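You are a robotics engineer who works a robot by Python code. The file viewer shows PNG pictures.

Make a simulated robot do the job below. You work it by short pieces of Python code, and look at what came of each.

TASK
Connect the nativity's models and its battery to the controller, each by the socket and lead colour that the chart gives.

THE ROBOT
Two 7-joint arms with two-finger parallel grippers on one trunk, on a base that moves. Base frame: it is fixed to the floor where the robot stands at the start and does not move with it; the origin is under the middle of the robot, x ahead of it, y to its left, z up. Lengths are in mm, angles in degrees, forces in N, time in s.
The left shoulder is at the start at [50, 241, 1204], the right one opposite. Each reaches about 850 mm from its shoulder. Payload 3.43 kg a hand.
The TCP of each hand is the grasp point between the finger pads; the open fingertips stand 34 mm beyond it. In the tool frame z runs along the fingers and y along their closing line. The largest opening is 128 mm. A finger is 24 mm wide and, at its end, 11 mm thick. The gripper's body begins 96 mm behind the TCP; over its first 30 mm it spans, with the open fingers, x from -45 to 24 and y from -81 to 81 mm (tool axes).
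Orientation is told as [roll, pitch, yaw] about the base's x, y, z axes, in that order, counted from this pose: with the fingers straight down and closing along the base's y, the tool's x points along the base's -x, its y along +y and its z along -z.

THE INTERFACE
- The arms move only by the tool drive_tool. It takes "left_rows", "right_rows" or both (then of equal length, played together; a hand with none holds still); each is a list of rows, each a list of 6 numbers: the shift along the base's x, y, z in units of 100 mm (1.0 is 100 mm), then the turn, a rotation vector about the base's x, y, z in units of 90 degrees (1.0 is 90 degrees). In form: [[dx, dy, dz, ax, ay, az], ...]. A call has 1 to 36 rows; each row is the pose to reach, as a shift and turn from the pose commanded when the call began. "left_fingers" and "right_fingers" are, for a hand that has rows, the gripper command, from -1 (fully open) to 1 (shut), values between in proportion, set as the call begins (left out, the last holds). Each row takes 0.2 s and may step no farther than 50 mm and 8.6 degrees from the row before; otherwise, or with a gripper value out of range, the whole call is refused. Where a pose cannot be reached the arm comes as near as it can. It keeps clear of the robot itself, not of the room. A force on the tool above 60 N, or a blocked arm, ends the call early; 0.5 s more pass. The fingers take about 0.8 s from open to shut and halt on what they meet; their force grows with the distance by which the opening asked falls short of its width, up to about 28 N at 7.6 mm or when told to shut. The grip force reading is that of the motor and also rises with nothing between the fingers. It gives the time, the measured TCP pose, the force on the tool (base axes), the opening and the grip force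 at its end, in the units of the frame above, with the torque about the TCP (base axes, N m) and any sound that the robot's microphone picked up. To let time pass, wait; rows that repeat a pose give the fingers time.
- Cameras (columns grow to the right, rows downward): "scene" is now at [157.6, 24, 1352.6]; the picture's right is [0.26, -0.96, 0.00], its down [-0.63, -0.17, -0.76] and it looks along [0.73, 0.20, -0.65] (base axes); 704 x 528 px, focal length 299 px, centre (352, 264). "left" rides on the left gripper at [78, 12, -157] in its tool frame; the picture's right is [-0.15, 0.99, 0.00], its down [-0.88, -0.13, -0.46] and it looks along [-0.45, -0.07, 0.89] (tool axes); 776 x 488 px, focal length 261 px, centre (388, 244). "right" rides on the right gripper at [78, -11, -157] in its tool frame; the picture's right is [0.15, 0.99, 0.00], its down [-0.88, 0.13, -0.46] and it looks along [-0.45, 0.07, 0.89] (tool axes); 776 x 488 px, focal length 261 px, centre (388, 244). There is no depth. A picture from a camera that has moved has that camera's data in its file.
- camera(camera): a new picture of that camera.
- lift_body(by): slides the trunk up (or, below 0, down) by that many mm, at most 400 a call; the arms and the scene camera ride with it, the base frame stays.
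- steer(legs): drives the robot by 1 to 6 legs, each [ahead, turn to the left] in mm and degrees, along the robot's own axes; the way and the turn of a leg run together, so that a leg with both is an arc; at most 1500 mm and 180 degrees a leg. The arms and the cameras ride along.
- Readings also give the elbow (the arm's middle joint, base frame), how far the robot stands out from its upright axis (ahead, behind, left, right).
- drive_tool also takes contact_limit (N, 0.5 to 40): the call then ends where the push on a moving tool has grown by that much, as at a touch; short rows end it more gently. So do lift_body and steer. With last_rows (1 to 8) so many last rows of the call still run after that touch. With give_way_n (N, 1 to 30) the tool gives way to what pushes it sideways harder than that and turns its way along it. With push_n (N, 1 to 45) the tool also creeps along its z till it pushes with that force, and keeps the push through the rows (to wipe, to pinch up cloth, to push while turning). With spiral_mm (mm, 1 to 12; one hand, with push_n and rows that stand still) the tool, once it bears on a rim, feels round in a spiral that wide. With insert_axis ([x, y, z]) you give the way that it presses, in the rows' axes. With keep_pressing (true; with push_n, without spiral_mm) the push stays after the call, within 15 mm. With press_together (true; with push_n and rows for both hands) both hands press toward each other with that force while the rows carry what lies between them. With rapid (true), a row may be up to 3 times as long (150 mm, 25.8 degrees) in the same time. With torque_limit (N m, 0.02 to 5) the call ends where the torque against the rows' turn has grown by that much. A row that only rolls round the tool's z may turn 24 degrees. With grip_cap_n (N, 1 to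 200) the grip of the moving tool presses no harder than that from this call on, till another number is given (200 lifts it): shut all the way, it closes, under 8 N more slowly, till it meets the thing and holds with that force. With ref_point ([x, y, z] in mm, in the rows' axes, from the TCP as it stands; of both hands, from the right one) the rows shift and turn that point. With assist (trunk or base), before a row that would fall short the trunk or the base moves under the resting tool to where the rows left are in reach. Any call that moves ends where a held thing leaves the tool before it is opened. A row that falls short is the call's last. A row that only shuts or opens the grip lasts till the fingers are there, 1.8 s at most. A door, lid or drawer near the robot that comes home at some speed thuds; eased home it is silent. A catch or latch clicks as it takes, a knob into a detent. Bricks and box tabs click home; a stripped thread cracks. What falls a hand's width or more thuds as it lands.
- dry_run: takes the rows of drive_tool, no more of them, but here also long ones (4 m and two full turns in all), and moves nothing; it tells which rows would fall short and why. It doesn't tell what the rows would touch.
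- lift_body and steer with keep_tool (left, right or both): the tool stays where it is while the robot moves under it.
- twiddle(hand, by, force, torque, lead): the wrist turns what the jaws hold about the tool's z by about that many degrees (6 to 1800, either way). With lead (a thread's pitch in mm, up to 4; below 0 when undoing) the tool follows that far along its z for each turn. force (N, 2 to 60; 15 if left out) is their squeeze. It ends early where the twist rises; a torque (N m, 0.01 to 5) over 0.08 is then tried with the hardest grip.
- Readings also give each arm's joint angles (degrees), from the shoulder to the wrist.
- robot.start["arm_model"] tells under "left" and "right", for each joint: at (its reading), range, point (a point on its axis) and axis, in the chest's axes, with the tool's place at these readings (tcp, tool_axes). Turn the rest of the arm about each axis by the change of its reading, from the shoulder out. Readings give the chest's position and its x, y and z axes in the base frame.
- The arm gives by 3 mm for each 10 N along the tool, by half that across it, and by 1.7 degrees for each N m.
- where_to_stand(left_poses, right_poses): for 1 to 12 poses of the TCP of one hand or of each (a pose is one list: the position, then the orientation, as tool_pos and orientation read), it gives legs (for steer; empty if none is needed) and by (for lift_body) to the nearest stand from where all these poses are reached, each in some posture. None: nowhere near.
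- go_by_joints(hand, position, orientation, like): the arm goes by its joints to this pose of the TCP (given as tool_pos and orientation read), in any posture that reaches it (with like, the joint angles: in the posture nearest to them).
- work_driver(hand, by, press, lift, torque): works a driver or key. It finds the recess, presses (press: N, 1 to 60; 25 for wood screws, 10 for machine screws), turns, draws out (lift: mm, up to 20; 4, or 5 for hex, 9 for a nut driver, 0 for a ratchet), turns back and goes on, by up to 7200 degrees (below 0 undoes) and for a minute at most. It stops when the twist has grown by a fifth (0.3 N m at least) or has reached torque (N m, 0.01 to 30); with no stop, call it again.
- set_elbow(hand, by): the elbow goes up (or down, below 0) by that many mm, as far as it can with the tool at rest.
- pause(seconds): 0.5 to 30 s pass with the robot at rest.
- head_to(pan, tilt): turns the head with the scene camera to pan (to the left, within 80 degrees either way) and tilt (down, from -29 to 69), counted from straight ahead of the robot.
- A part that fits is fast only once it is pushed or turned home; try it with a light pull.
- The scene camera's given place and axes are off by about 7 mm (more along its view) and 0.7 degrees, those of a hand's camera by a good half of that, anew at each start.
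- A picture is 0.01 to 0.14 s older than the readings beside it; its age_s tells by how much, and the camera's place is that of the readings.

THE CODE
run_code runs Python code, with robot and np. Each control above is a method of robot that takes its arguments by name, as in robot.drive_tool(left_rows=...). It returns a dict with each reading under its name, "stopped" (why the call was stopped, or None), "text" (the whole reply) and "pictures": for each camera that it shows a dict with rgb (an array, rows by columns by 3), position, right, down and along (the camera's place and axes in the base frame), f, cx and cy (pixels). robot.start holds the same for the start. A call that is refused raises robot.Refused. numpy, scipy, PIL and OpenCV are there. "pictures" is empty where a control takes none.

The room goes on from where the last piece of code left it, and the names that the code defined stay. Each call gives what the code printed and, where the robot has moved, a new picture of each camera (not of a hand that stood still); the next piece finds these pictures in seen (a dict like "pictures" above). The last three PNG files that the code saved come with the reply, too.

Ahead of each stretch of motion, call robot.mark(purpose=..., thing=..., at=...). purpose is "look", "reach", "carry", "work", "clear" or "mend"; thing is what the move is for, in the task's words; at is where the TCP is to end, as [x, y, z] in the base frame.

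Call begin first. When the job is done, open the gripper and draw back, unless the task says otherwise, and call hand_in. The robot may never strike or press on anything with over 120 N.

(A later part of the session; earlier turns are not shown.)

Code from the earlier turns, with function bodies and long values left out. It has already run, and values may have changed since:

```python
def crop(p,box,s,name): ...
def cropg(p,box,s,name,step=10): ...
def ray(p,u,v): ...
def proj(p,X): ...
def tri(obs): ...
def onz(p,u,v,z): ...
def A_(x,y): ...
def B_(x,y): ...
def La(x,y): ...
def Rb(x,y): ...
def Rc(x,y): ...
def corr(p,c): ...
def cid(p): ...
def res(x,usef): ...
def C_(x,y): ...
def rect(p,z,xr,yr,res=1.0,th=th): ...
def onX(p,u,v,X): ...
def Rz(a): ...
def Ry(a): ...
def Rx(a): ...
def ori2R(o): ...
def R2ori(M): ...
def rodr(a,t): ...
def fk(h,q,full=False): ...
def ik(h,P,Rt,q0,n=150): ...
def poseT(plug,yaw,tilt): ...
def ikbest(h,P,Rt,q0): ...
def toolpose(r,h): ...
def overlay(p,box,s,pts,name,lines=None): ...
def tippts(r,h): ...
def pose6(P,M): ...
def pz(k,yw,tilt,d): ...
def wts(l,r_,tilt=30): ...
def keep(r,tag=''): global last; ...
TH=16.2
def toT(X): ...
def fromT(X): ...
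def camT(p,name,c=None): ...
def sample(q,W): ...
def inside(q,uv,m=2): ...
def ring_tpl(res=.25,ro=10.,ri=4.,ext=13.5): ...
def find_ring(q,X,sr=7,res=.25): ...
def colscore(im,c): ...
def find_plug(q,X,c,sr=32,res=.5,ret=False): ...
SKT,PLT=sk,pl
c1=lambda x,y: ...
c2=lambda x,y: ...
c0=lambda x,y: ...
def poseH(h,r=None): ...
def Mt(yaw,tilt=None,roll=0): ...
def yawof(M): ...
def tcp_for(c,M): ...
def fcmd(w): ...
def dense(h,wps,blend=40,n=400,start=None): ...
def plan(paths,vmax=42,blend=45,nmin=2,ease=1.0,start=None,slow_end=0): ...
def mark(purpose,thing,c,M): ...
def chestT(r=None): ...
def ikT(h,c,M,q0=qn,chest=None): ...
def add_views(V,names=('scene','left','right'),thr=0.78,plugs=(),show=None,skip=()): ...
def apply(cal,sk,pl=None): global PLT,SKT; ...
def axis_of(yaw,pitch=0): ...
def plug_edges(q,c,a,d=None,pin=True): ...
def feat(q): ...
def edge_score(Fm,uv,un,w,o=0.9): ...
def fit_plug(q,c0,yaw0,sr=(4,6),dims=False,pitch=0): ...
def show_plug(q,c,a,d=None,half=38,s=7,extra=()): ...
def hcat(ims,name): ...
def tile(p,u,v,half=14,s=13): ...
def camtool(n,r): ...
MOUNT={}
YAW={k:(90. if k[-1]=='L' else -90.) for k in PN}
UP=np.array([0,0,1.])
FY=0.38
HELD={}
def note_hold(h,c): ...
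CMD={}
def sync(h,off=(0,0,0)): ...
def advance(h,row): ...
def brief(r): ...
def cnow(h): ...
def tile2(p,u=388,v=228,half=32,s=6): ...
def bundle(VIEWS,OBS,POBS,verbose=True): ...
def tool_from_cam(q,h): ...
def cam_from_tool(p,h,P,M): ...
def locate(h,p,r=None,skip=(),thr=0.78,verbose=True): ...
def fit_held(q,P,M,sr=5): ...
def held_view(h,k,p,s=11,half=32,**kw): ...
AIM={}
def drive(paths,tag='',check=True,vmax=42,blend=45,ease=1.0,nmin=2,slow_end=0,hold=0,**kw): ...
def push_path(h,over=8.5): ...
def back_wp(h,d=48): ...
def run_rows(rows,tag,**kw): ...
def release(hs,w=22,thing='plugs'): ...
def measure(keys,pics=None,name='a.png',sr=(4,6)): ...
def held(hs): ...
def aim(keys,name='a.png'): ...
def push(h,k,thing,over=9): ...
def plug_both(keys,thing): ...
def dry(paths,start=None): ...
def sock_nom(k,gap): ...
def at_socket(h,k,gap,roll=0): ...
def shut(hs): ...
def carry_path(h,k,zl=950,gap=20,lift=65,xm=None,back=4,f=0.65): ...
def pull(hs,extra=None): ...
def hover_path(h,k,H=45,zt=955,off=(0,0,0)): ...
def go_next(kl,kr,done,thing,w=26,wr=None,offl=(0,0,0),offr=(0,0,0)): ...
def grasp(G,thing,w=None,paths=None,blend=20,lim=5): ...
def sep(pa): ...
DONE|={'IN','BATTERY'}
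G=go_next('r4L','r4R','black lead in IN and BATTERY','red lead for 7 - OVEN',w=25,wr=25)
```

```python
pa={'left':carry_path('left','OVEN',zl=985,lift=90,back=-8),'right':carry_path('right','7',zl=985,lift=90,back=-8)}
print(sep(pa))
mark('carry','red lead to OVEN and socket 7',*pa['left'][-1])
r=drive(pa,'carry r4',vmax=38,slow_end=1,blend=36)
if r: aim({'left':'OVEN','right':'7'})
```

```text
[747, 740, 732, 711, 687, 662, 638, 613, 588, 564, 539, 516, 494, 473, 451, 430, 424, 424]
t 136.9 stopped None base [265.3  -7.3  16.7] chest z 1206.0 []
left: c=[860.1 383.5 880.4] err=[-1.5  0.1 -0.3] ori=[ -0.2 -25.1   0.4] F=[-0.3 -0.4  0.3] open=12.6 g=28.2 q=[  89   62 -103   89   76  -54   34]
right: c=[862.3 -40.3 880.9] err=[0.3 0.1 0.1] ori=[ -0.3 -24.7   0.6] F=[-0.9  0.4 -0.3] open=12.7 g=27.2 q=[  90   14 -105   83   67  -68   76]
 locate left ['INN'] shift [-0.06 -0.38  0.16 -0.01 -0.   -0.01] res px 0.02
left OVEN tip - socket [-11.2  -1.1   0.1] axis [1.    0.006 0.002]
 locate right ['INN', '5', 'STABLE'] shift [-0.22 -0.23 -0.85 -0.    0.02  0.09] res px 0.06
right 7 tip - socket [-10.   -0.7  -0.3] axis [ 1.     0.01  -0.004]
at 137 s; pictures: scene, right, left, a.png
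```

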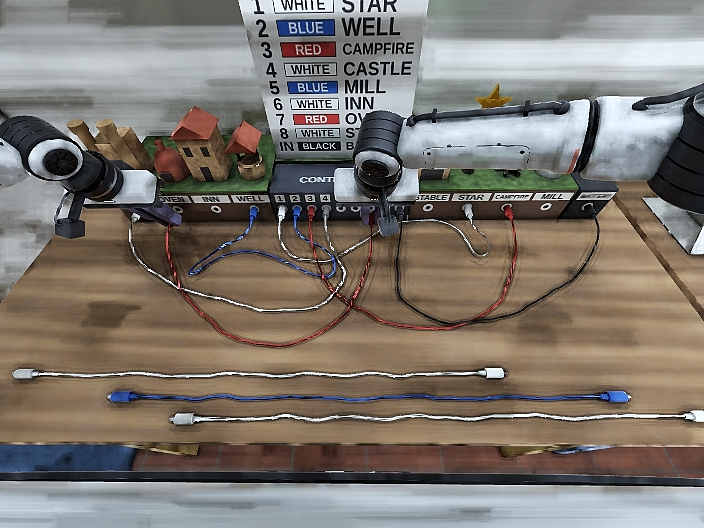

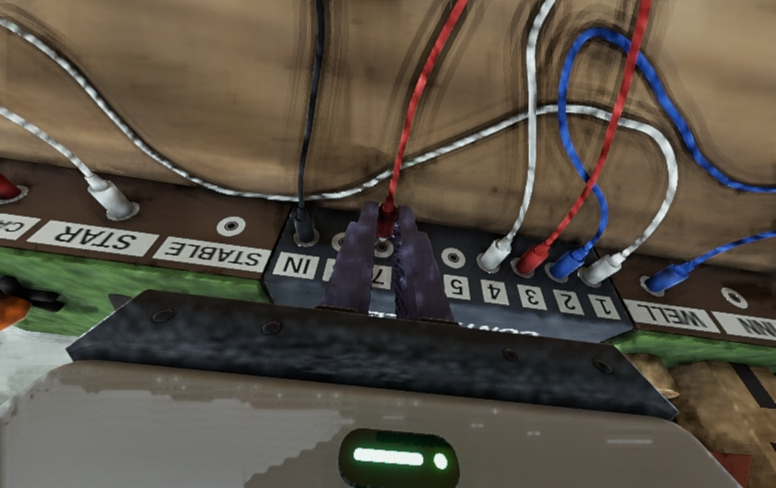

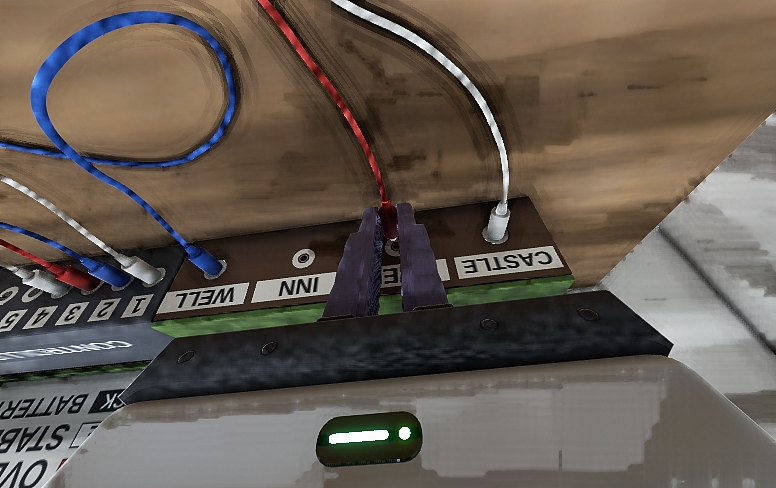

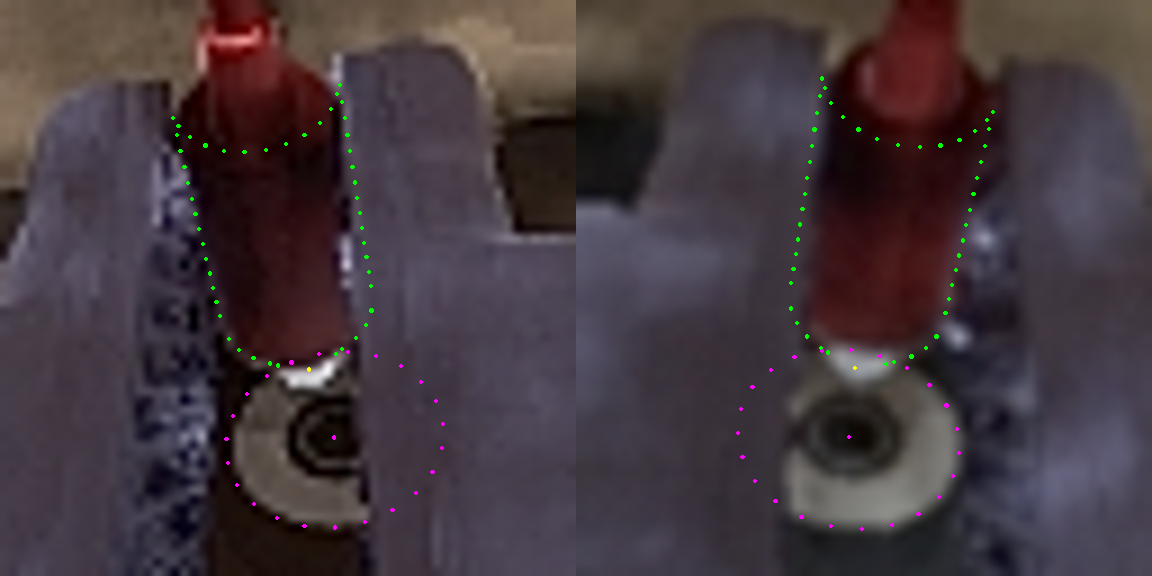

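```python
pl_oven=robot.camera(camera='left')['pictures']['left'];ps_oven=robot.camera(camera='scene')['pictures']['scene']
ok=plug_both({'left':'OVEN','right':'7'},'red lead')
```

```text
t 139.0 stopped None base [265.1  -7.3  16.7] chest z 1204.8 ['heard: snap']
left: c=[881.2 384.  880.8] err=[-10.2  -0.7   0.3] ori=[ -0.3 -23.9   0.5] F=[-18.6  -1.6   4.4] open=12.6 g=27.9 q=[  88   57 -102   81   80  -55   29]
right: c=[860.8 -40.3 882.4] err=[-1.2  0.2  1.5] ori=[ -0.1 -24.8   0.6] F=[-0.5 -0.2  0.4] open=12.7 g=27.9 q=[  90   14 -105   83   67  -68   76]
== OVEN snap
t 141.0 stopped None base [265.2  -7.3  16.7] chest z 1204.3 ['heard: snap']
left: c=[881.3 384.  880.7] err=[-10.1  -0.8   0.2] ori=[ -0.3 -23.9   0.4] F=[-16.4  -1.8   2.6] open=12.6 g=27.9 q=[  88   57 -102   81   80  -55   29]
right: c=[883.1 -40.2 882. ] err=[-7.4 -0.7  0.8] ori=[ -0.4 -24.    0.8] F=[-11.6  -1.1   0. ] open=12.5 g=28.3 q=[  89   12 -104   75   70  -67   70]
== 7 snap
t 142.5 stopped None base [265.4  -7.3  16.7] chest z 1205.5 []
left: c=[881.3 385.  879.4] err=[ 3.1  0.3 -1.2] ori=[ -0.5 -25.3   0.4] F=[ 5.9 -1.  -3.2] open=12.6 g=28.0 q=[  88   59 -102   84   77  -54   31]
right: c=[883.9 -39.6 881. ] err=[ 5.   0.1 -0.2] ori=[  0.  -25.4   0.5] F=[ 7.   2.6 -1.3] open=12.5 g=28.1 q=[  89   13 -104   78   67  -66   72]
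left mean force [ 4.5 -1.6 -2.7]
right mean force [ 6.8  2.3 -1.1]
 locate left ['INN'] shift [ 0.05  0.06  0.02 -0.   -0.    0.  ] res px 0.0
left OVEN tip - socket [ 9.9  0.5 -1.2] axis [1.    0.003 0.004]
 locate right ['INN', '5', 'STABLE'] shift [ 0.24 -1.3  -0.53 -0.01  0.    0.16] res px 0.09
right 7 tip - socket [11.3 -0.5 -0.1] axis [1.    0.012 0.008]
at 143 s; pictures: scene, right, left, a.png
```

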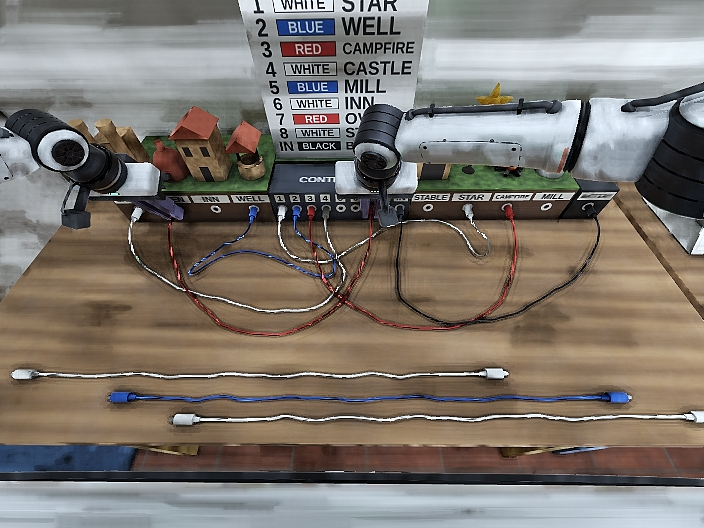

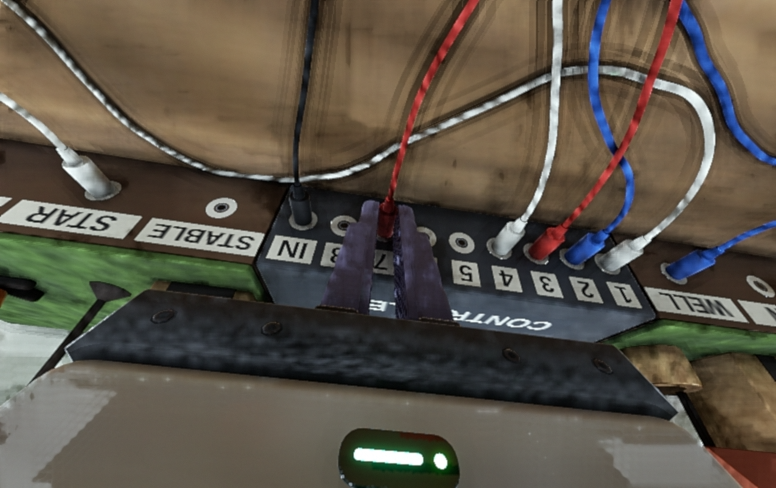

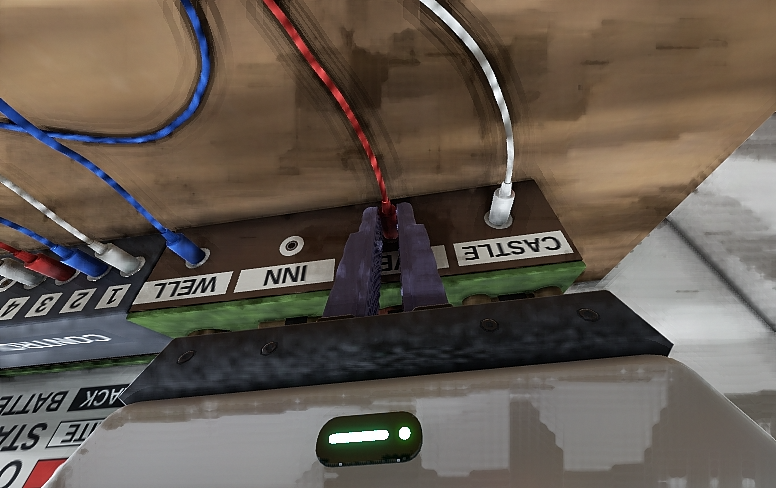

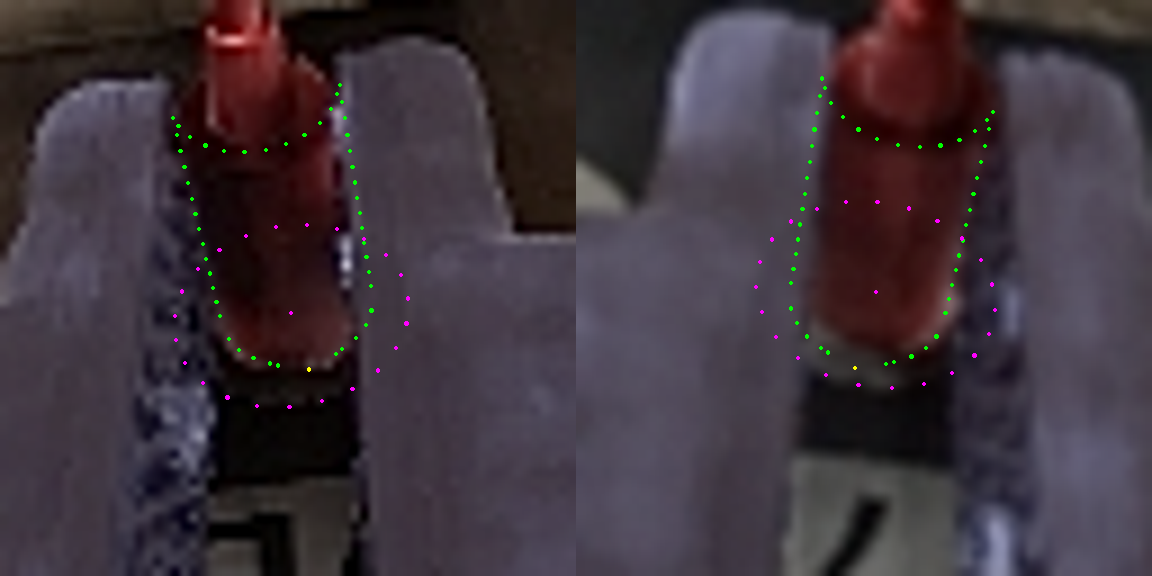

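```python
DONE|={'OVEN','7'}
tests=[('left','w3L'),('right','w3R'),('left','INN'),('right','6'),('left','b2L'),('right','b2R'),('left','5'),('right','MILL'),('left','w1L'),('right','w1R'),('left','8'),('right','STABLE')]
print([t[1] for t in tests])
def margins(adv,cz,y=-7,hd=0.5,tests=tests):
    out=[];ch=(np.array([adv,y,cz]),Rz(hd))
    for h,k in tests:
        if k in SKT: c,M=sock_nom(k,-8)
        else: c,M=PLT[k],Mt(YAW[k])
        q,mg=ikT(h,c,M,chest=ch);out.append(f"{round(mg):4d}/{round(q[3]):3d}")
    print(adv,cz,hd,' '.join(out))
for adv,cz in [(265,1204),(215,1204),(190,1204),(190,1150),(165,1204),(165,1150),(140,1204),(215,1228),(190,1228)]: margins(adv,cz)
```

```text
['w3L', 'w3R', 'INN', '6', 'b2L', 'b2R', '5', 'MILL', 'w1L', 'w1R', '8', 'STABLE']
265 1204 0.5   19/125   -8/129   54/ 86   30/ 69    1/143    2/142   34/ 72   58/ 77  -13/143    7/137   15/ 53   49/ 85
215 1204 0.5   28/116   -1/120   55/ 70   23/ 50   11/133   11/133   27/ 54   58/ 60   -7/135   14/130    3/ 23   49/ 69
190 1204 0.5   27/111    2/115   56/ 60   17/ 36   14/128   16/128   21/ 41   47/ 49   -4/130   19/125  -99/  7   44/ 60
190 1150 0.5   20/114   -2/118   52/ 63   19/ 40   12/132   13/131   23/ 44   50/ 52   -7/134   15/129  -99/  8   45/ 62
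165 1204 0.5   32/106    5/110   47/ 49  -99/  8   16/123   21/123   11/ 19   32/ 34    0/125   23/121  -99/ 13   39/ 48
165 1150 0.5   20/109    2/113   49/ 51    8/ 15   15/127   18/126   14/ 26   36/ 38   -3/129   19/124  -99/  8   40/ 51
140 1204 0.5   33/101    8/105   31/ 33  -99/  8   18/118   23/117  -99/  9  -99/  8    3/121   25/116  -99/  5   30/ 32
215 1228 0.5   30/114    0/118   57/ 68   22/ 48   12/131   14/130   26/ 52   56/ 58   -5/132   17/127    1/ 17   48/ 68
190 1228 0.5   30/110    3/113   57/ 59   16/ 34   14/126   18/126   20/ 39   45/ 47   -2/128   21/123  -99/ 10   43/ 58
at 143 s; pictures: none, as the robot has not moved
```

```python
Y0=dict(YAW)
t2=[('right','w3R'),('right','6'),('left','b2L'),('right','b2R'),('left','w1L'),('right','w1R'),('left','8')]
print([t[1] for t in t2])
for dy in (6,12):
    for k in('w3R','b2R','w1R'):YAW[k]=-90+dy
    for k in('w1L','b2L'):YAW[k]=90-dy
    print('dy',dy)
    for adv,cz,hd in [(240,1204,.5),(225,1204,.5),(225,1228,.5),(210,1228,-3),(225,1228,4)]: margins(adv,cz,hd=hd,tests=t2)
YAW.update(Y0)
for ro in(-6,-10):
    for adv in (190,210,225):
        q,mg=ikT('left',sock_nom('8',-8)[0],Mt(FY,roll=ro),chest=(np.array([adv,-7,1204]),Rz(.5)));print(ro,adv,q.round(0),round(mg))
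```

```text
['w3R', '6', 'b2L', 'b2R', 'w1L', 'w1R', '8']
dy 6
240 1204 0.5   -2/127   27/ 61    4/140    5/139   -7/141    9/135   11/ 42
225 1204 0.5    0/125   25/ 55    6/138    7/137   -5/138   11/133    7/ 32
225 1228 0.5    2/122   24/ 53    9/135   10/134   -3/136   13/131    6/ 29
210 1228 -3    5/117   14/ 36    9/135   15/129   -3/136   18/126   10/ 30
225 1228 4    0/125   31/ 59   12/132    7/137   -2/133   11/133  -99/  8
dy 12
240 1204 0.5    1/130   27/ 61    2/142    3/141   -5/143    7/137   11/ 42
225 1204 0.5    3/127   25/ 55    4/140    5/139   -2/140    9/135    7/ 32
225 1228 0.5    5/125   24/ 53    7/137    8/136   -1/138   12/132    6/ 29
210 1228 -3    8/119   14/ 36    7/137   13/131    0/138   16/128   10/ 30
225 1228 4    3/128   31/ 59    9/135    5/139    1/135   10/134  -99/  8
-6 190 [ 79. -26. -51.   5.  37. -60.  34.] -99
-6 210 [ 78. -13. -81.  32.  59. -65.  50.] 10
-6 225 [ 77.  -9. -82.  42.  58. -67.  55.] 14
-10 190 [ 79. -17. -77.  20.  63. -60.  41.] 6
-10 210 [ 77.  -9. -80.  38.  60. -63.  52.] 14
-10 225 [ 76.  -5. -81.  46.  59. -65.  56.] 18
at 143 s; pictures: none, as the robot has not moved
```

```python
tA=[('left','w3L'),('right','w3R'),('left','8'),('right','STABLE'),('left','b2L'),('right','b2R'),('left','5'),('right','MILL')];print([t[1] for t in tA])
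for adv,hd in [(215,-5),(205,-8),(195,-8),(215,-10),(190,-12)]: margins(adv,1204,y=-3,hd=hd,tests=tA)
tB=[('left','w1L'),('right','w1R'),('left','INN'),('right','6')];print([t[1] for t in tB])
for adv,hd in [(170,8),(160,10),(170,14),(185,18),(155,14)]: margins(adv,1204,y=-5,hd=hd,tests=tB)
```

```text
['w3L', 'w3R', '8', 'STABLE', 'b2L', 'b2R', '5', 'MILL']
215 1204 -5   24/120    2/116   17/ 41   39/ 61    6/138   16/128   36/ 63   48/ 50
205 1204 -8   24/120    5/111   21/ 44   31/ 50    6/138   21/123   40/ 65   35/ 37
195 1204 -8   26/118    6/109   19/ 38   29/ 45    8/136   21/121   38/ 61   27/ 29
215 1204 -10   21/123    4/111   27/ 53   29/ 51    3/141   20/124   45/ 71   36/ 38
190 1204 -12   24/120    9/104   26/ 46   17/ 28    6/138   23/117   45/ 66  -99/  8
['w1L', 'w1R', 'INN', '6']
170 1204 8    0/120   18/126   29/ 31   30/ 46
160 1204 10    4/116   19/125  -99/  7   32/ 45
170 1204 14    5/114   15/129  -99/  8   42/ 58
185 1204 18    6/114   12/132  -99/  8   48/ 70
155 1204 14    7/111   18/126  -99/  8   39/ 52
at 143 s; pictures: none, as the robot has not moved
```

```python
def pre_steer(c,yaw,base_now,base_new):
    d=np.array(c)-np.r_[base_new[:2],0];dh=base_now[2]-base_new[2]
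    return Rz(dh)@d+np.r_[base_now[:2],0],yaw+dh
def baseT():
    b=last['robot x, y, heading'];p=toT([b[0],b[1],0]);return np.array([p[0],p[1],b[2]-TH])
b0=baseT();b1=np.array([200.4,-3,-8.])
pa={}
for h,k in(('left','w3L'),('right','w3R')):
    c,yw=pre_steer(PLT[k]+UP*85,YAW[k],b0,b1);b=back_wp(h,55);mid=.3*b[0]+.7*c;mid[2]=975
    pa[h]=[b,(mid,Mt(yw*.75)),(c,Mt(yw))];print(h,c.round(),round(yw))
t=robot.dry_run(**plan(pa,start=CMD))['text'];print(t)
if 'fall short' not in t:
    r=release(['left','right'],25,'red lead in OVEN and 7')
    if min(r['left_opening'],r['right_opening'])>18:
        mark('reach','white lead for 8 - STABLE',PLT['w3L']+UP*45,Mt(90))
        r=drive(pa,'toward w3',vmax=40,blend=40)
        if r and not r['stopped']:
            r=keep(robot.steer(legs=[[-65,-8.5]]),'steer');brief(r);print(baseT())
```

```text
left [534. 567. 932.] 98
right [ 651. -178.  932.] -82
every row is in reach
t 144.3 stopped None base [265.3  -7.3  16.7] chest z 1205.4 []
left: c=[881.5 384.9 879.5] err=[ 3.3  0.3 -1.1] ori=[ -0.5 -25.3   0.4] F=[ 0.5 -0.1 -0.1] open=24.5 g=0.1 q=[  87   58 -101   84   78  -54   31]
right: c=[884.  -39.6 881. ] err=[ 5.   0.  -0.2] ori=[  0.  -25.4   0.5] F=[ 0.1 -0.5 -0.6] open=25.2 g=0.0 q=[  89   13 -104   77   67  -66   72]
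t 148.2 stopped None base [265.3  -7.3  16.7] chest z 1205.5 []
left: c=[534.8 565.7 932.1] err=[ 0.9 -1.1 -0.4] ori=[ -0.7 -24.9  98.7] F=[-0.6 -0.1  0.1] open=24.5 g=0.1 q=[  97  103 -102  124   64  -98  119]
right: c=[ 649.9 -178.3  932.7] err=[-0.7 -0.7  0.3] ori=[  0.1 -24.7 -81.3] F=[1.2 0.8 0. ] open=25.2 g=0.0 q=[ 101   24 -107  114   89  -99  170]
t 149.5 stopped None base [203.9  -0.3   7.5] chest z 1206.1 []
left: c=[554.4 524.2 931.2] err=[ 20.4 -42.6  -1.3] ori=[ -0.1 -25.   89.8] F=[-0.3 -0.2  0.2] open=24.5 g=0.0 q=[  97  103 -102  124   64  -98  119]
right: c=[ 557.2 -230.1  933.6] err=[-93.4 -52.5   1.1] ori=[ -0.2 -24.8 -90.3] F=[ 0.   0.  -0.3] open=25.2 g=0.0 q=[ 101   24 -107  114   90  -99  170]
[203.91242963  -0.30173506  -8.7       ]
at 150 s; pictures: scene, right, left
```

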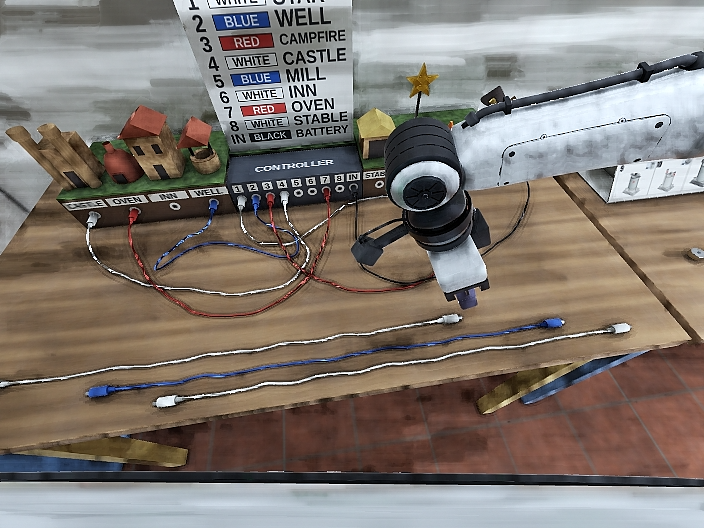

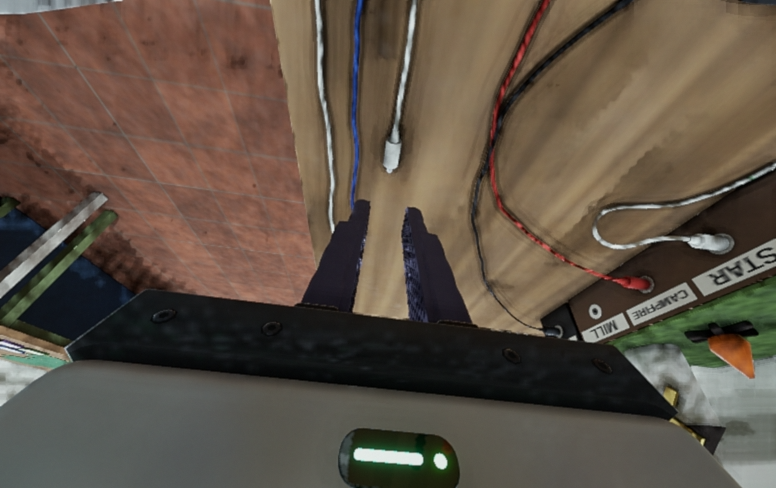

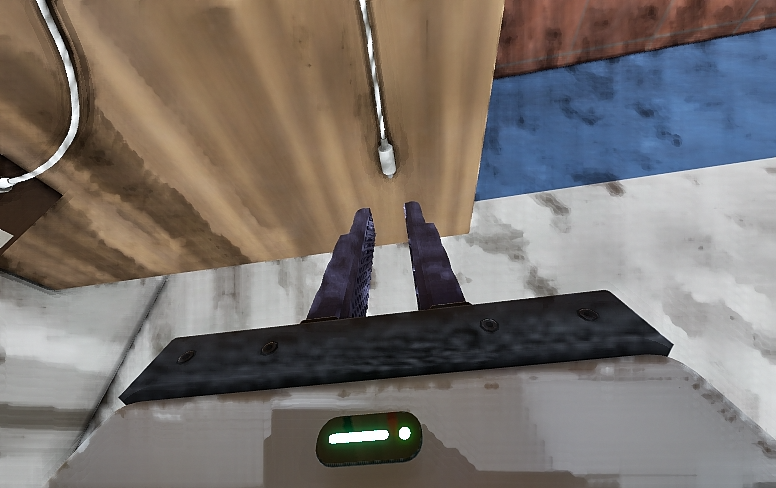

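```python
sync('left');sync('right')
mark('reach','white lead for 8 - STABLE',PLT['w3L'],Mt(90))
r=drive({'left':[(PLT['w3L']+UP*35,Mt(90))],'right':[(PLT['w3R']+UP*35,Mt(-89))]},'hover',vmax=25)
if r: G=measure({'left':'w3L','right':'w3R'})
```

```text
t 150.8 stopped None base [203.6  -0.3   7.5] chest z 1206.1 []
left: c=[549.1 524.7 882.7] err=[-1.8 -0.5  0.2] ori=[ -0.1 -25.   89.7] F=[ 0.1  0.9 -0.1] open=24.5 g=0.0 q=[  92  102 -108  123   59  -90  123]
right: c=[ 555.4 -228.1  881.2] err=[-0.7  0.2 -1.3] ori=[ -0.1 -25.  -88.9] F=[-0.2 -0.2  0. ] open=25.2 g=0.1 q=[  95   23 -111  113   83  -95  171]
left w3L [551.1 524.4 847.5] yaw 90.7 score 51 moved [ 0.3 -0.8  0. ] hand-cmd [-1.3 -0.6 -0.5]
right w3R [ 556.1 -229.   847.5] yaw -90.3 score 32 moved [-0.1 -0.6  0. ] hand-cmd [-1.3 -0.2 -0.1]
at 151 s; pictures: scene, right, left, a.png
```

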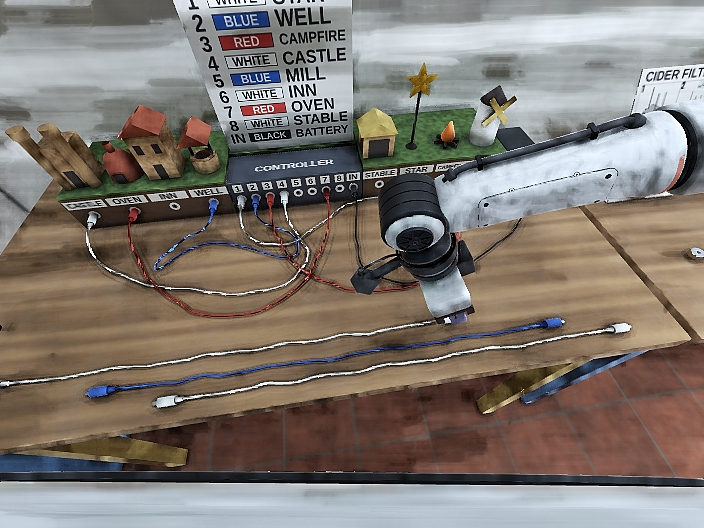

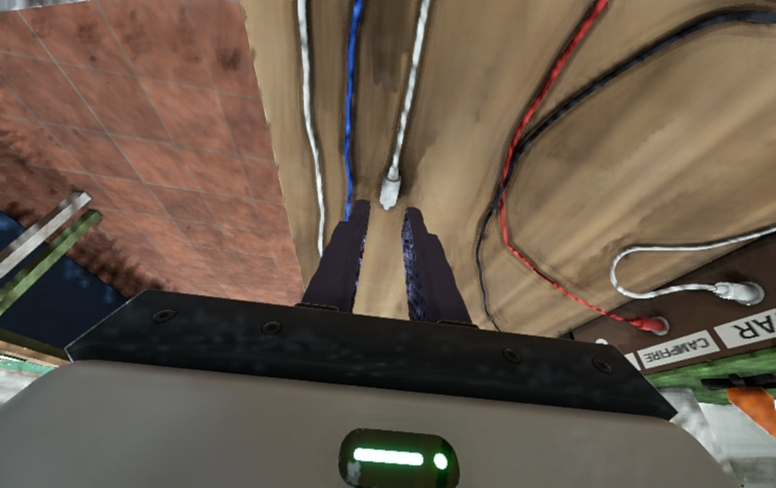

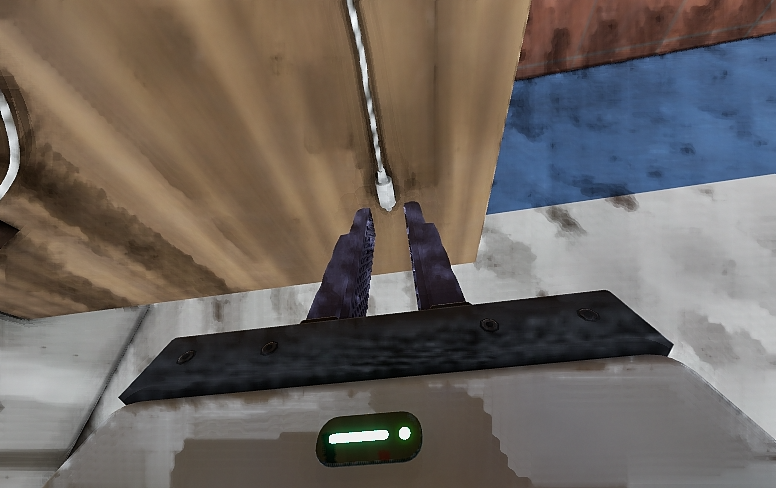

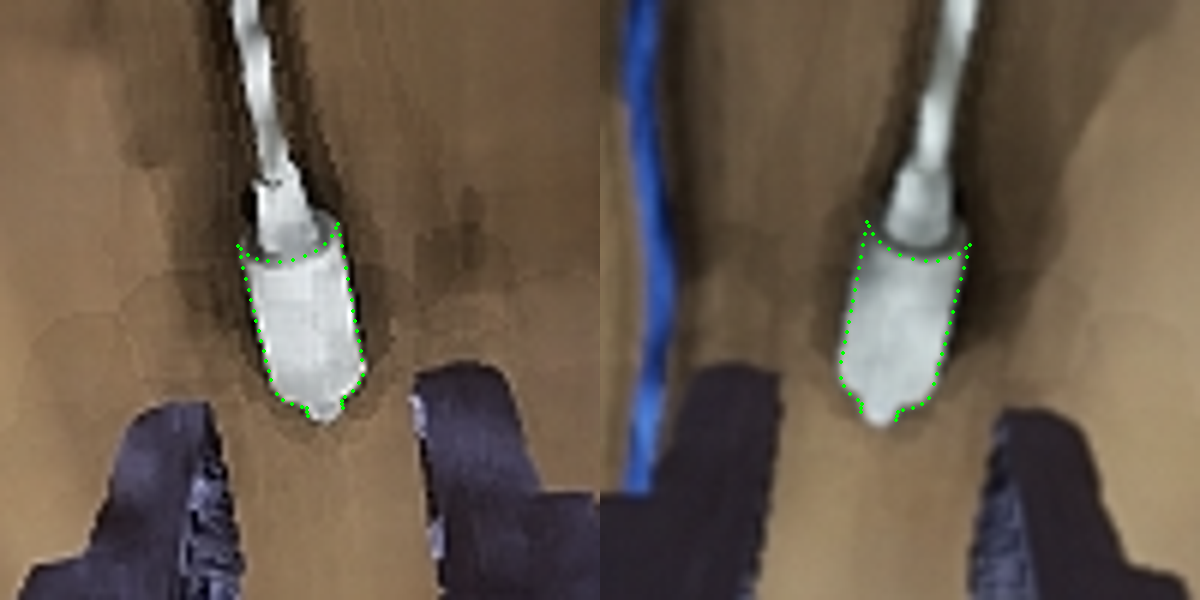

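```python
for h in('left','right'): CMD[h]=(CMD[h][0]+np.array([-1.,0,0]),CMD[h][1]);G[h]=(G[h][0],G[h][1],G[h][2]+np.array([1.,0,0]))
G['right']=(G['right'][0],-89.,G['right'][2])
rows=plan({'left':[(np.array([760,200,980.]),Mt(40)),sock_nom('8',30),sock_nom('8',-10)],'right':[(np.array([760,-330,980.]),Mt(-40)),(np.array([830,-320,920.]),Mt(0)),(np.array([831,-320,920.]),Mt(0))]},vmax=100,start=CMD)
t1=robot.dry_run(**rows)['text'];print(t1)
t2=robot.dry_run(**plan({'right':[(np.array([760,-330,980.]),Mt(-40)),sock_nom('STABLE',30),sock_nom('STABLE',-10)]},vmax=100,start=CMD))['text'];print(t2)
if 'short' not in t1+t2:
    if grasp(G,'white lead for 8 - STABLE',lim=6,paths={h:[(0,0,17),(0,0,0)] for h in G}): r=shut(['left','right'])
```

```text
every row is in reach
every row is in reach
t 152.7 stopped None base [203.5  -0.3   7.5] chest z 1206.0 []
left: c=[553.5 522.1 848.2] err=[ 2.2 -2.1  1.4] ori=[ -0.1 -24.9  90.7] F=[ 0.6 -0.2  0.8] open=24.5 g=0.1 q=[  88   98 -112  120   57  -84  128]
right: c=[ 556.6 -228.5  846.3] err=[ 0.3 -0.2 -0.5] ori=[  0.  -25.  -88.9] F=[-2.  -0.3  3.7] open=25.1 g=0.0 q=[  92   21 -114  110   79  -92  171]
t 153.7 stopped None base [203.6  -0.3   7.5] chest z 1205.9 []
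left: c=[553.3 522.1 848.1] err=[ 2.  -2.1  1.3] ori=[ -0.1 -24.9  90.7] F=[-0.2 -0.3  0. ] open=12.9 g=28.7 q=[  88   98 -112  120   57  -84  128]
right: c=[ 557.1 -228.4  846.3] err=[ 0.8  0.  -0.5] ori=[  0.1 -25.  -89. ] F=[0.1 0.4 2.2] open=12.7 g=28.6 q=[  92   21 -114  110   79  -92  171]
left plug [552.7 526.4 847.5] hand c [552.8 521.7 847.7] held [-5.3  0.  34.6]
right plug [ 556.4 -229.5  847.5] hand c [ 556.3 -227.8  847.5] held [-2.7 -0.  33.1]
at 154 s; pictures: scene, right, left, b.png
```

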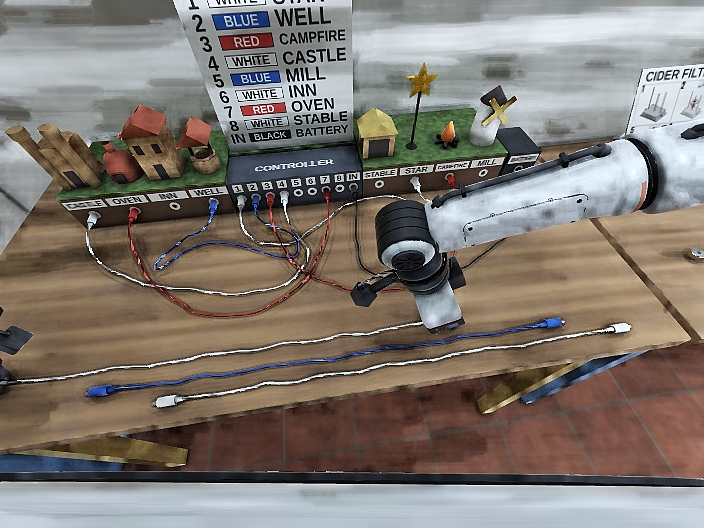

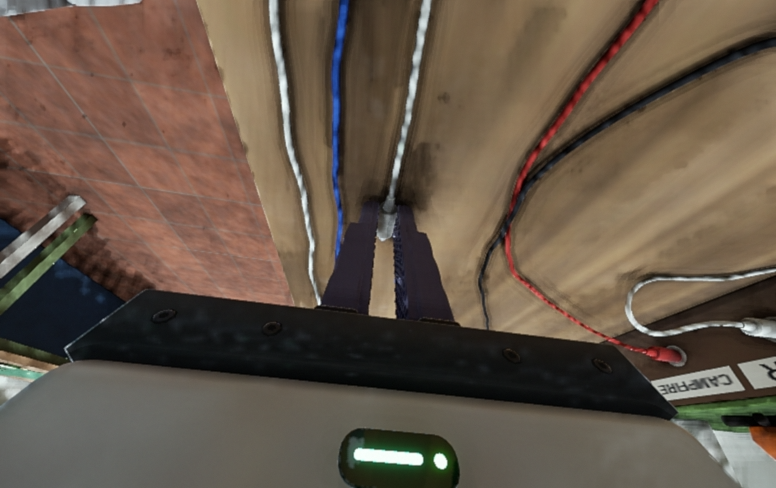

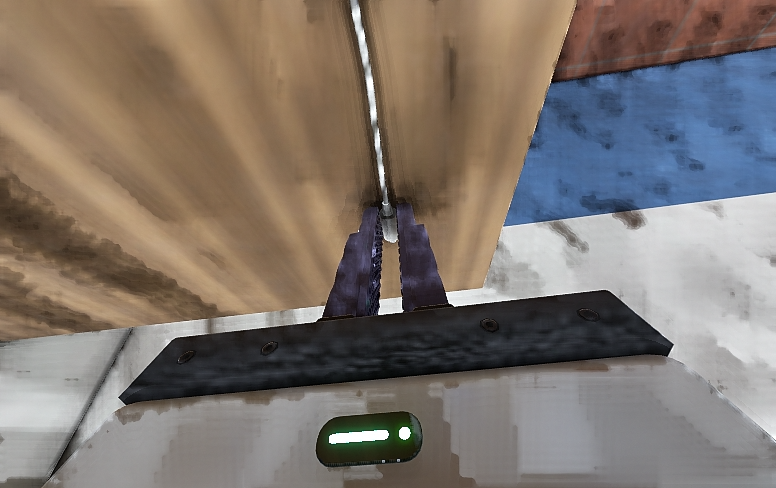

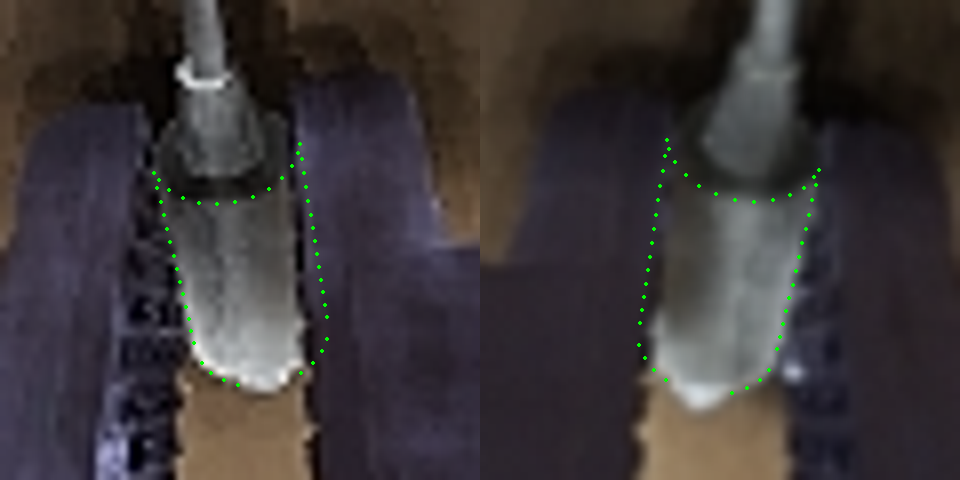

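```python
p0,m0=MOUNT['right'];los=(HELD['right'][0]-p0);los[1]=0;los/=np.linalg.norm(los);HELD['right']=(HELD['right'][0]-los*1.3,HELD['right'][1])
cl,cr=cnow('left'),cnow('right');tl=at_socket('left','8',20)
pa={'left':[(cl+[10,-14,90],Mt(88)),(np.array([735,300,1000.]),Mt(62)),(np.array([815,30,975.]),Mt(18)),(tl[0]+[-17,0,30],Mt(FY)),tl],
    'right':[(cr+[10,6,90],Mt(-85)),(np.array([740,-300,1000.]),Mt(-55)),(np.array([810,-305,975.]),Mt(-15)),(np.array([832,-295,945.]),Mt(FY)),(np.array([835,-295,935.]),Mt(FY))]}
print(sep(pa))
mark('carry','white lead to socket 8 and STABLE',*tl)
r=drive(pa,'carry w3',vmax=38,slow_end=1,blend=36)
if r: aim({'left':'8'})
```

```text
[750, 743, 735, 721, 704, 686, 669, 652, 635, 617, 598, 566, 532, 497, 463, 429, 395, 360, 327, 294, 262, 232, 228, 230]
t 159.2 stopped None base [203.6  -0.3   7.5] chest z 1208.5 []
left: c=[860.  -70.7 884. ] err=[0.1 1.7 3.5] ori=[  0.  -25.1   0.3] F=[-0.5 -0.6 -0.5] open=12.9 g=27.8 q=[ 84   3 -98  57  66 -70  69]
right: c=[ 836.4 -296.   932.2] err=[ 1.4 -1.  -2.8] ori=[ -0.2 -25.1   0.3] F=[-0.3  0.1  0.2] open=12.7 g=28.5 q=[  94   33 -103   75   81  -60   38]
 locate left ['5', '6', 'STABLE'] shift [ 0.19 -0.43 -0.72 -0.14  0.01  0.05] res px 0.08
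left 8 tip - socket [-10.2  -0.7   1.9] axis [1.    0.006 0.003]
at 159 s; pictures: scene, right, left, a.png
```

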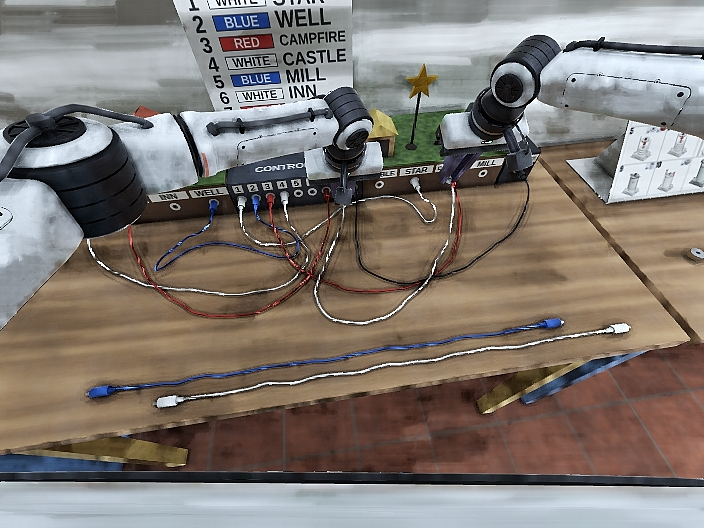

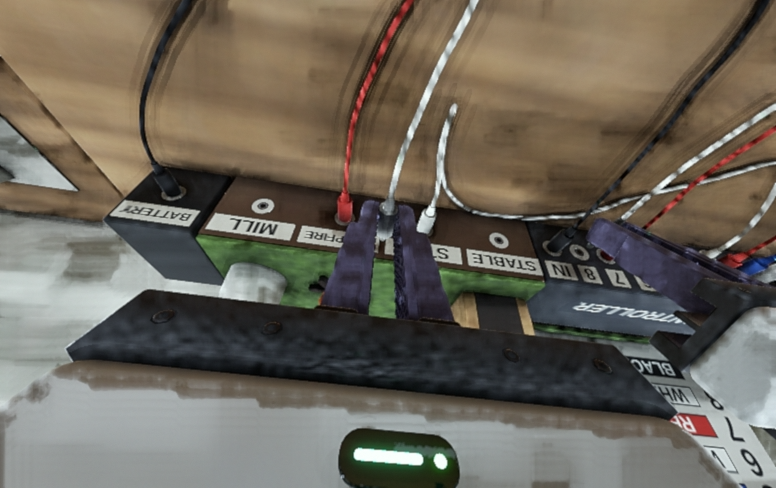

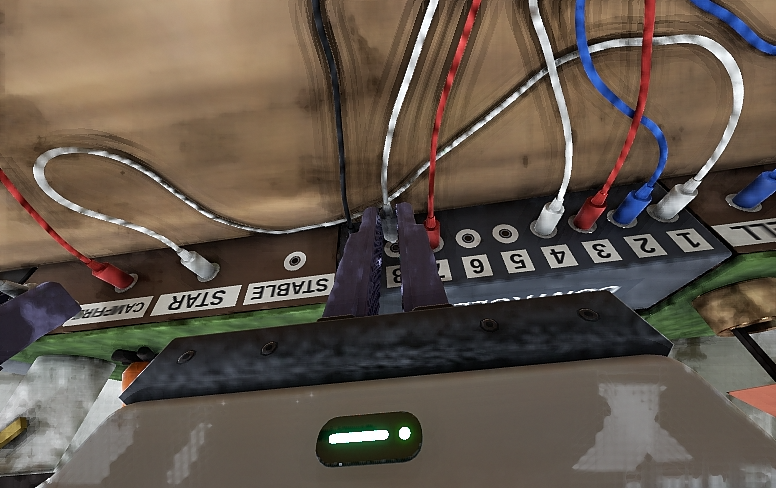

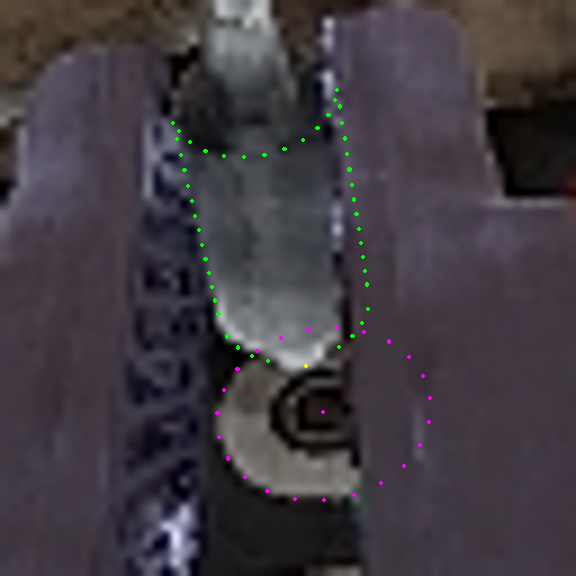

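```python
ok=plug_both({'left':'8'},'white lead')
```

```text
t 161.3 stopped None base [203.5  -0.3   7.5] chest z 1208.9 ['heard: snap']
left: c=[881.5 -71.7 880. ] err=[-7.  -0.1  1.4] ori=[  0.4 -24.3   0.4] F=[-12.    4.4   4.2] open=12.9 g=28.4 q=[ 83  -2 -96  45  68 -69  61]
right: c=[ 835.1 -294.4  935.2] err=[0.1 0.6 0.2] ori=[ -0.2 -25.2   0.3] F=[ 0.  -0.6 -0.2] open=12.7 g=28.4 q=[  94   33 -103   75   81  -60   38]
== 8 snap
t 162.4 stopped None base [203.7  -0.3   7.5] chest z 1205.8 []
left: c=[882.5 -72.  880.3] err=[ 3.9 -0.4  1.7] ori=[ -0.1 -25.4   0.4] F=[ 5.4  0.8 -0.7] open=12.9 g=28.6 q=[ 85   0 -99  49  69 -67  65]
right: c=[ 836.6 -295.7  934.6] err=[ 1.6 -0.7 -0.4] ori=[ -0.2 -25.1   0.3] F=[-0.  -0.5  0.8] open=12.7 g=28.3 q=[  95   33 -103   75   81  -60   38]
left mean force [ 5.4  0.8 -0.9]
 locate left ['5', '6', 'STABLE'] shift [ 0.46  0.11 -0.81 -0.03  0.    0.03] res px 0.05
left 8 tip - socket [12.2  0.  -1. ] axis [1.    0.008 0.008]
at 162 s; pictures: scene, left, a.png
```

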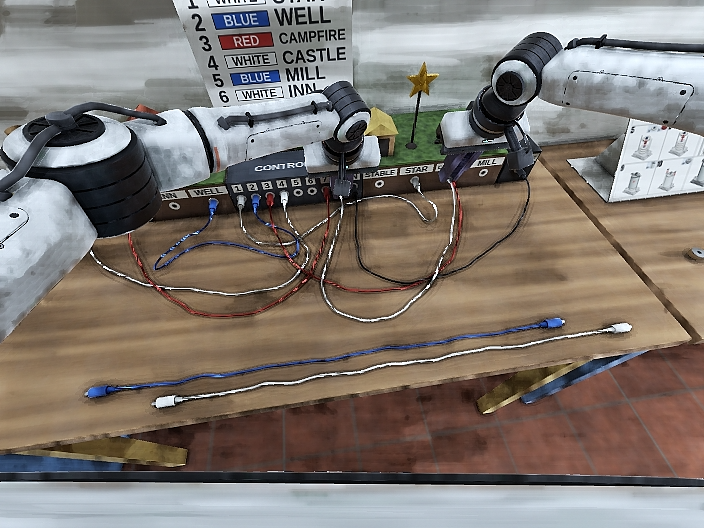

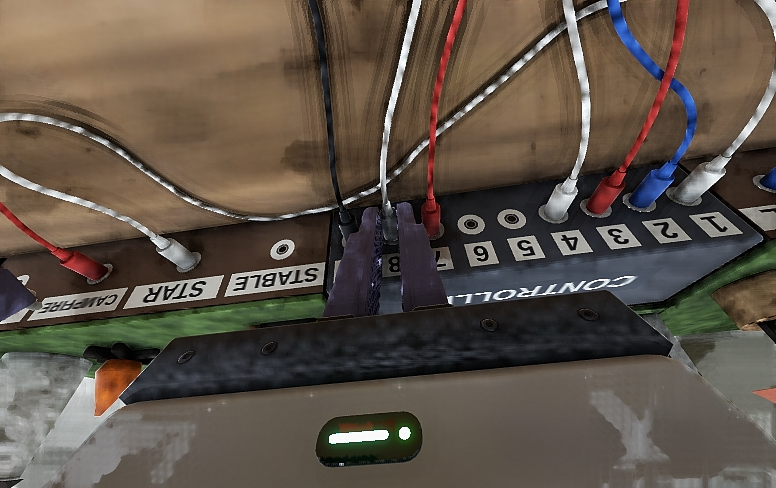

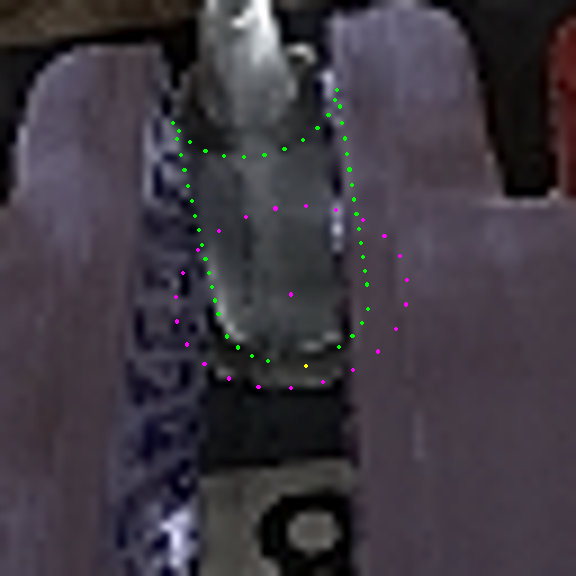

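```python
DONE|={'8'}
pl_=hover_path('left','b2L',H=40,zt=935);pl_=[pl_[0],(np.array([735,110,965.]),Mt(35)),(np.array([575,320,925.]),Mt(80)),pl_[2]]
tr=at_socket('right','STABLE',20);cr=cnow('right');Mr=CMD['right'][1]
pa={'left':pl_,'right':[(cr,Mr),(cr+[3,45,0],Mr),(tr[0]+[-17,0,27],tr[1]),tr]}
t=robot.dry_run(**plan(pa,start=CMD,blend=40,slow_end=1))['text'];print(t)
if 'short' not in t:
    r=release(['left'],21,'white lead in socket 8')
    if r['left_opening']>17:
        mark('carry','white lead to STABLE',*tr)
        r=drive(pa,'carry w3 R',vmax=42,blend=40,slow_end=1)
        if r: aim({'right':'STABLE'})
```

```text
every row is in reach
t 163.8 stopped None base [203.6  -0.3   7.5] chest z 1205.5 []
left: c=[881.3 -71.8 879.3] err=[ 2.8 -0.2  0.7] ori=[ -0.1 -25.4   0.4] F=[-0.7 -1.  -0.2] open=20.8 g=0.1 q=[ 85   0 -99  49  69 -67  65]
right: c=[ 836.1 -295.6  934.8] err=[ 1.1 -0.6 -0.2] ori=[ -0.2 -25.1   0.3] F=[-0.5  0.   1.3] open=12.7 g=27.9 q=[  95   33 -103   75   81  -60   38]
t 167.9 stopped None base [203.6  -0.3   7.5] chest z 1204.7 []
left: c=[517.1 351.3 888.2] err=[0.2 0.3 0.7] ori=[ -0.3 -24.9  89.9] F=[ 0.1 -0.3 -0.1] open=20.8 g=0.0 q=[  86   78 -105  141   67 -103  164]
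right: c=[ 867.1 -165.9  877.7] err=[ 2.6  0.5 -1.7] ori=[ -0.2 -25.1   0.3] F=[ 0.5 -1.1  0.2] open=12.7 g=27.8 q=[  88   12 -104   60   77  -58   47]
 locate right ['5', '6', 'MILL'] shift [-0.67 -1.1  -0.02 -0.06  0.01  0.01] res px 0.24
right STABLE tip - socket [-8.8 -0.8 -1.4] axis [ 1.     0.004 -0.   ]
at 168 s; pictures: scene, right, left, a.png
```

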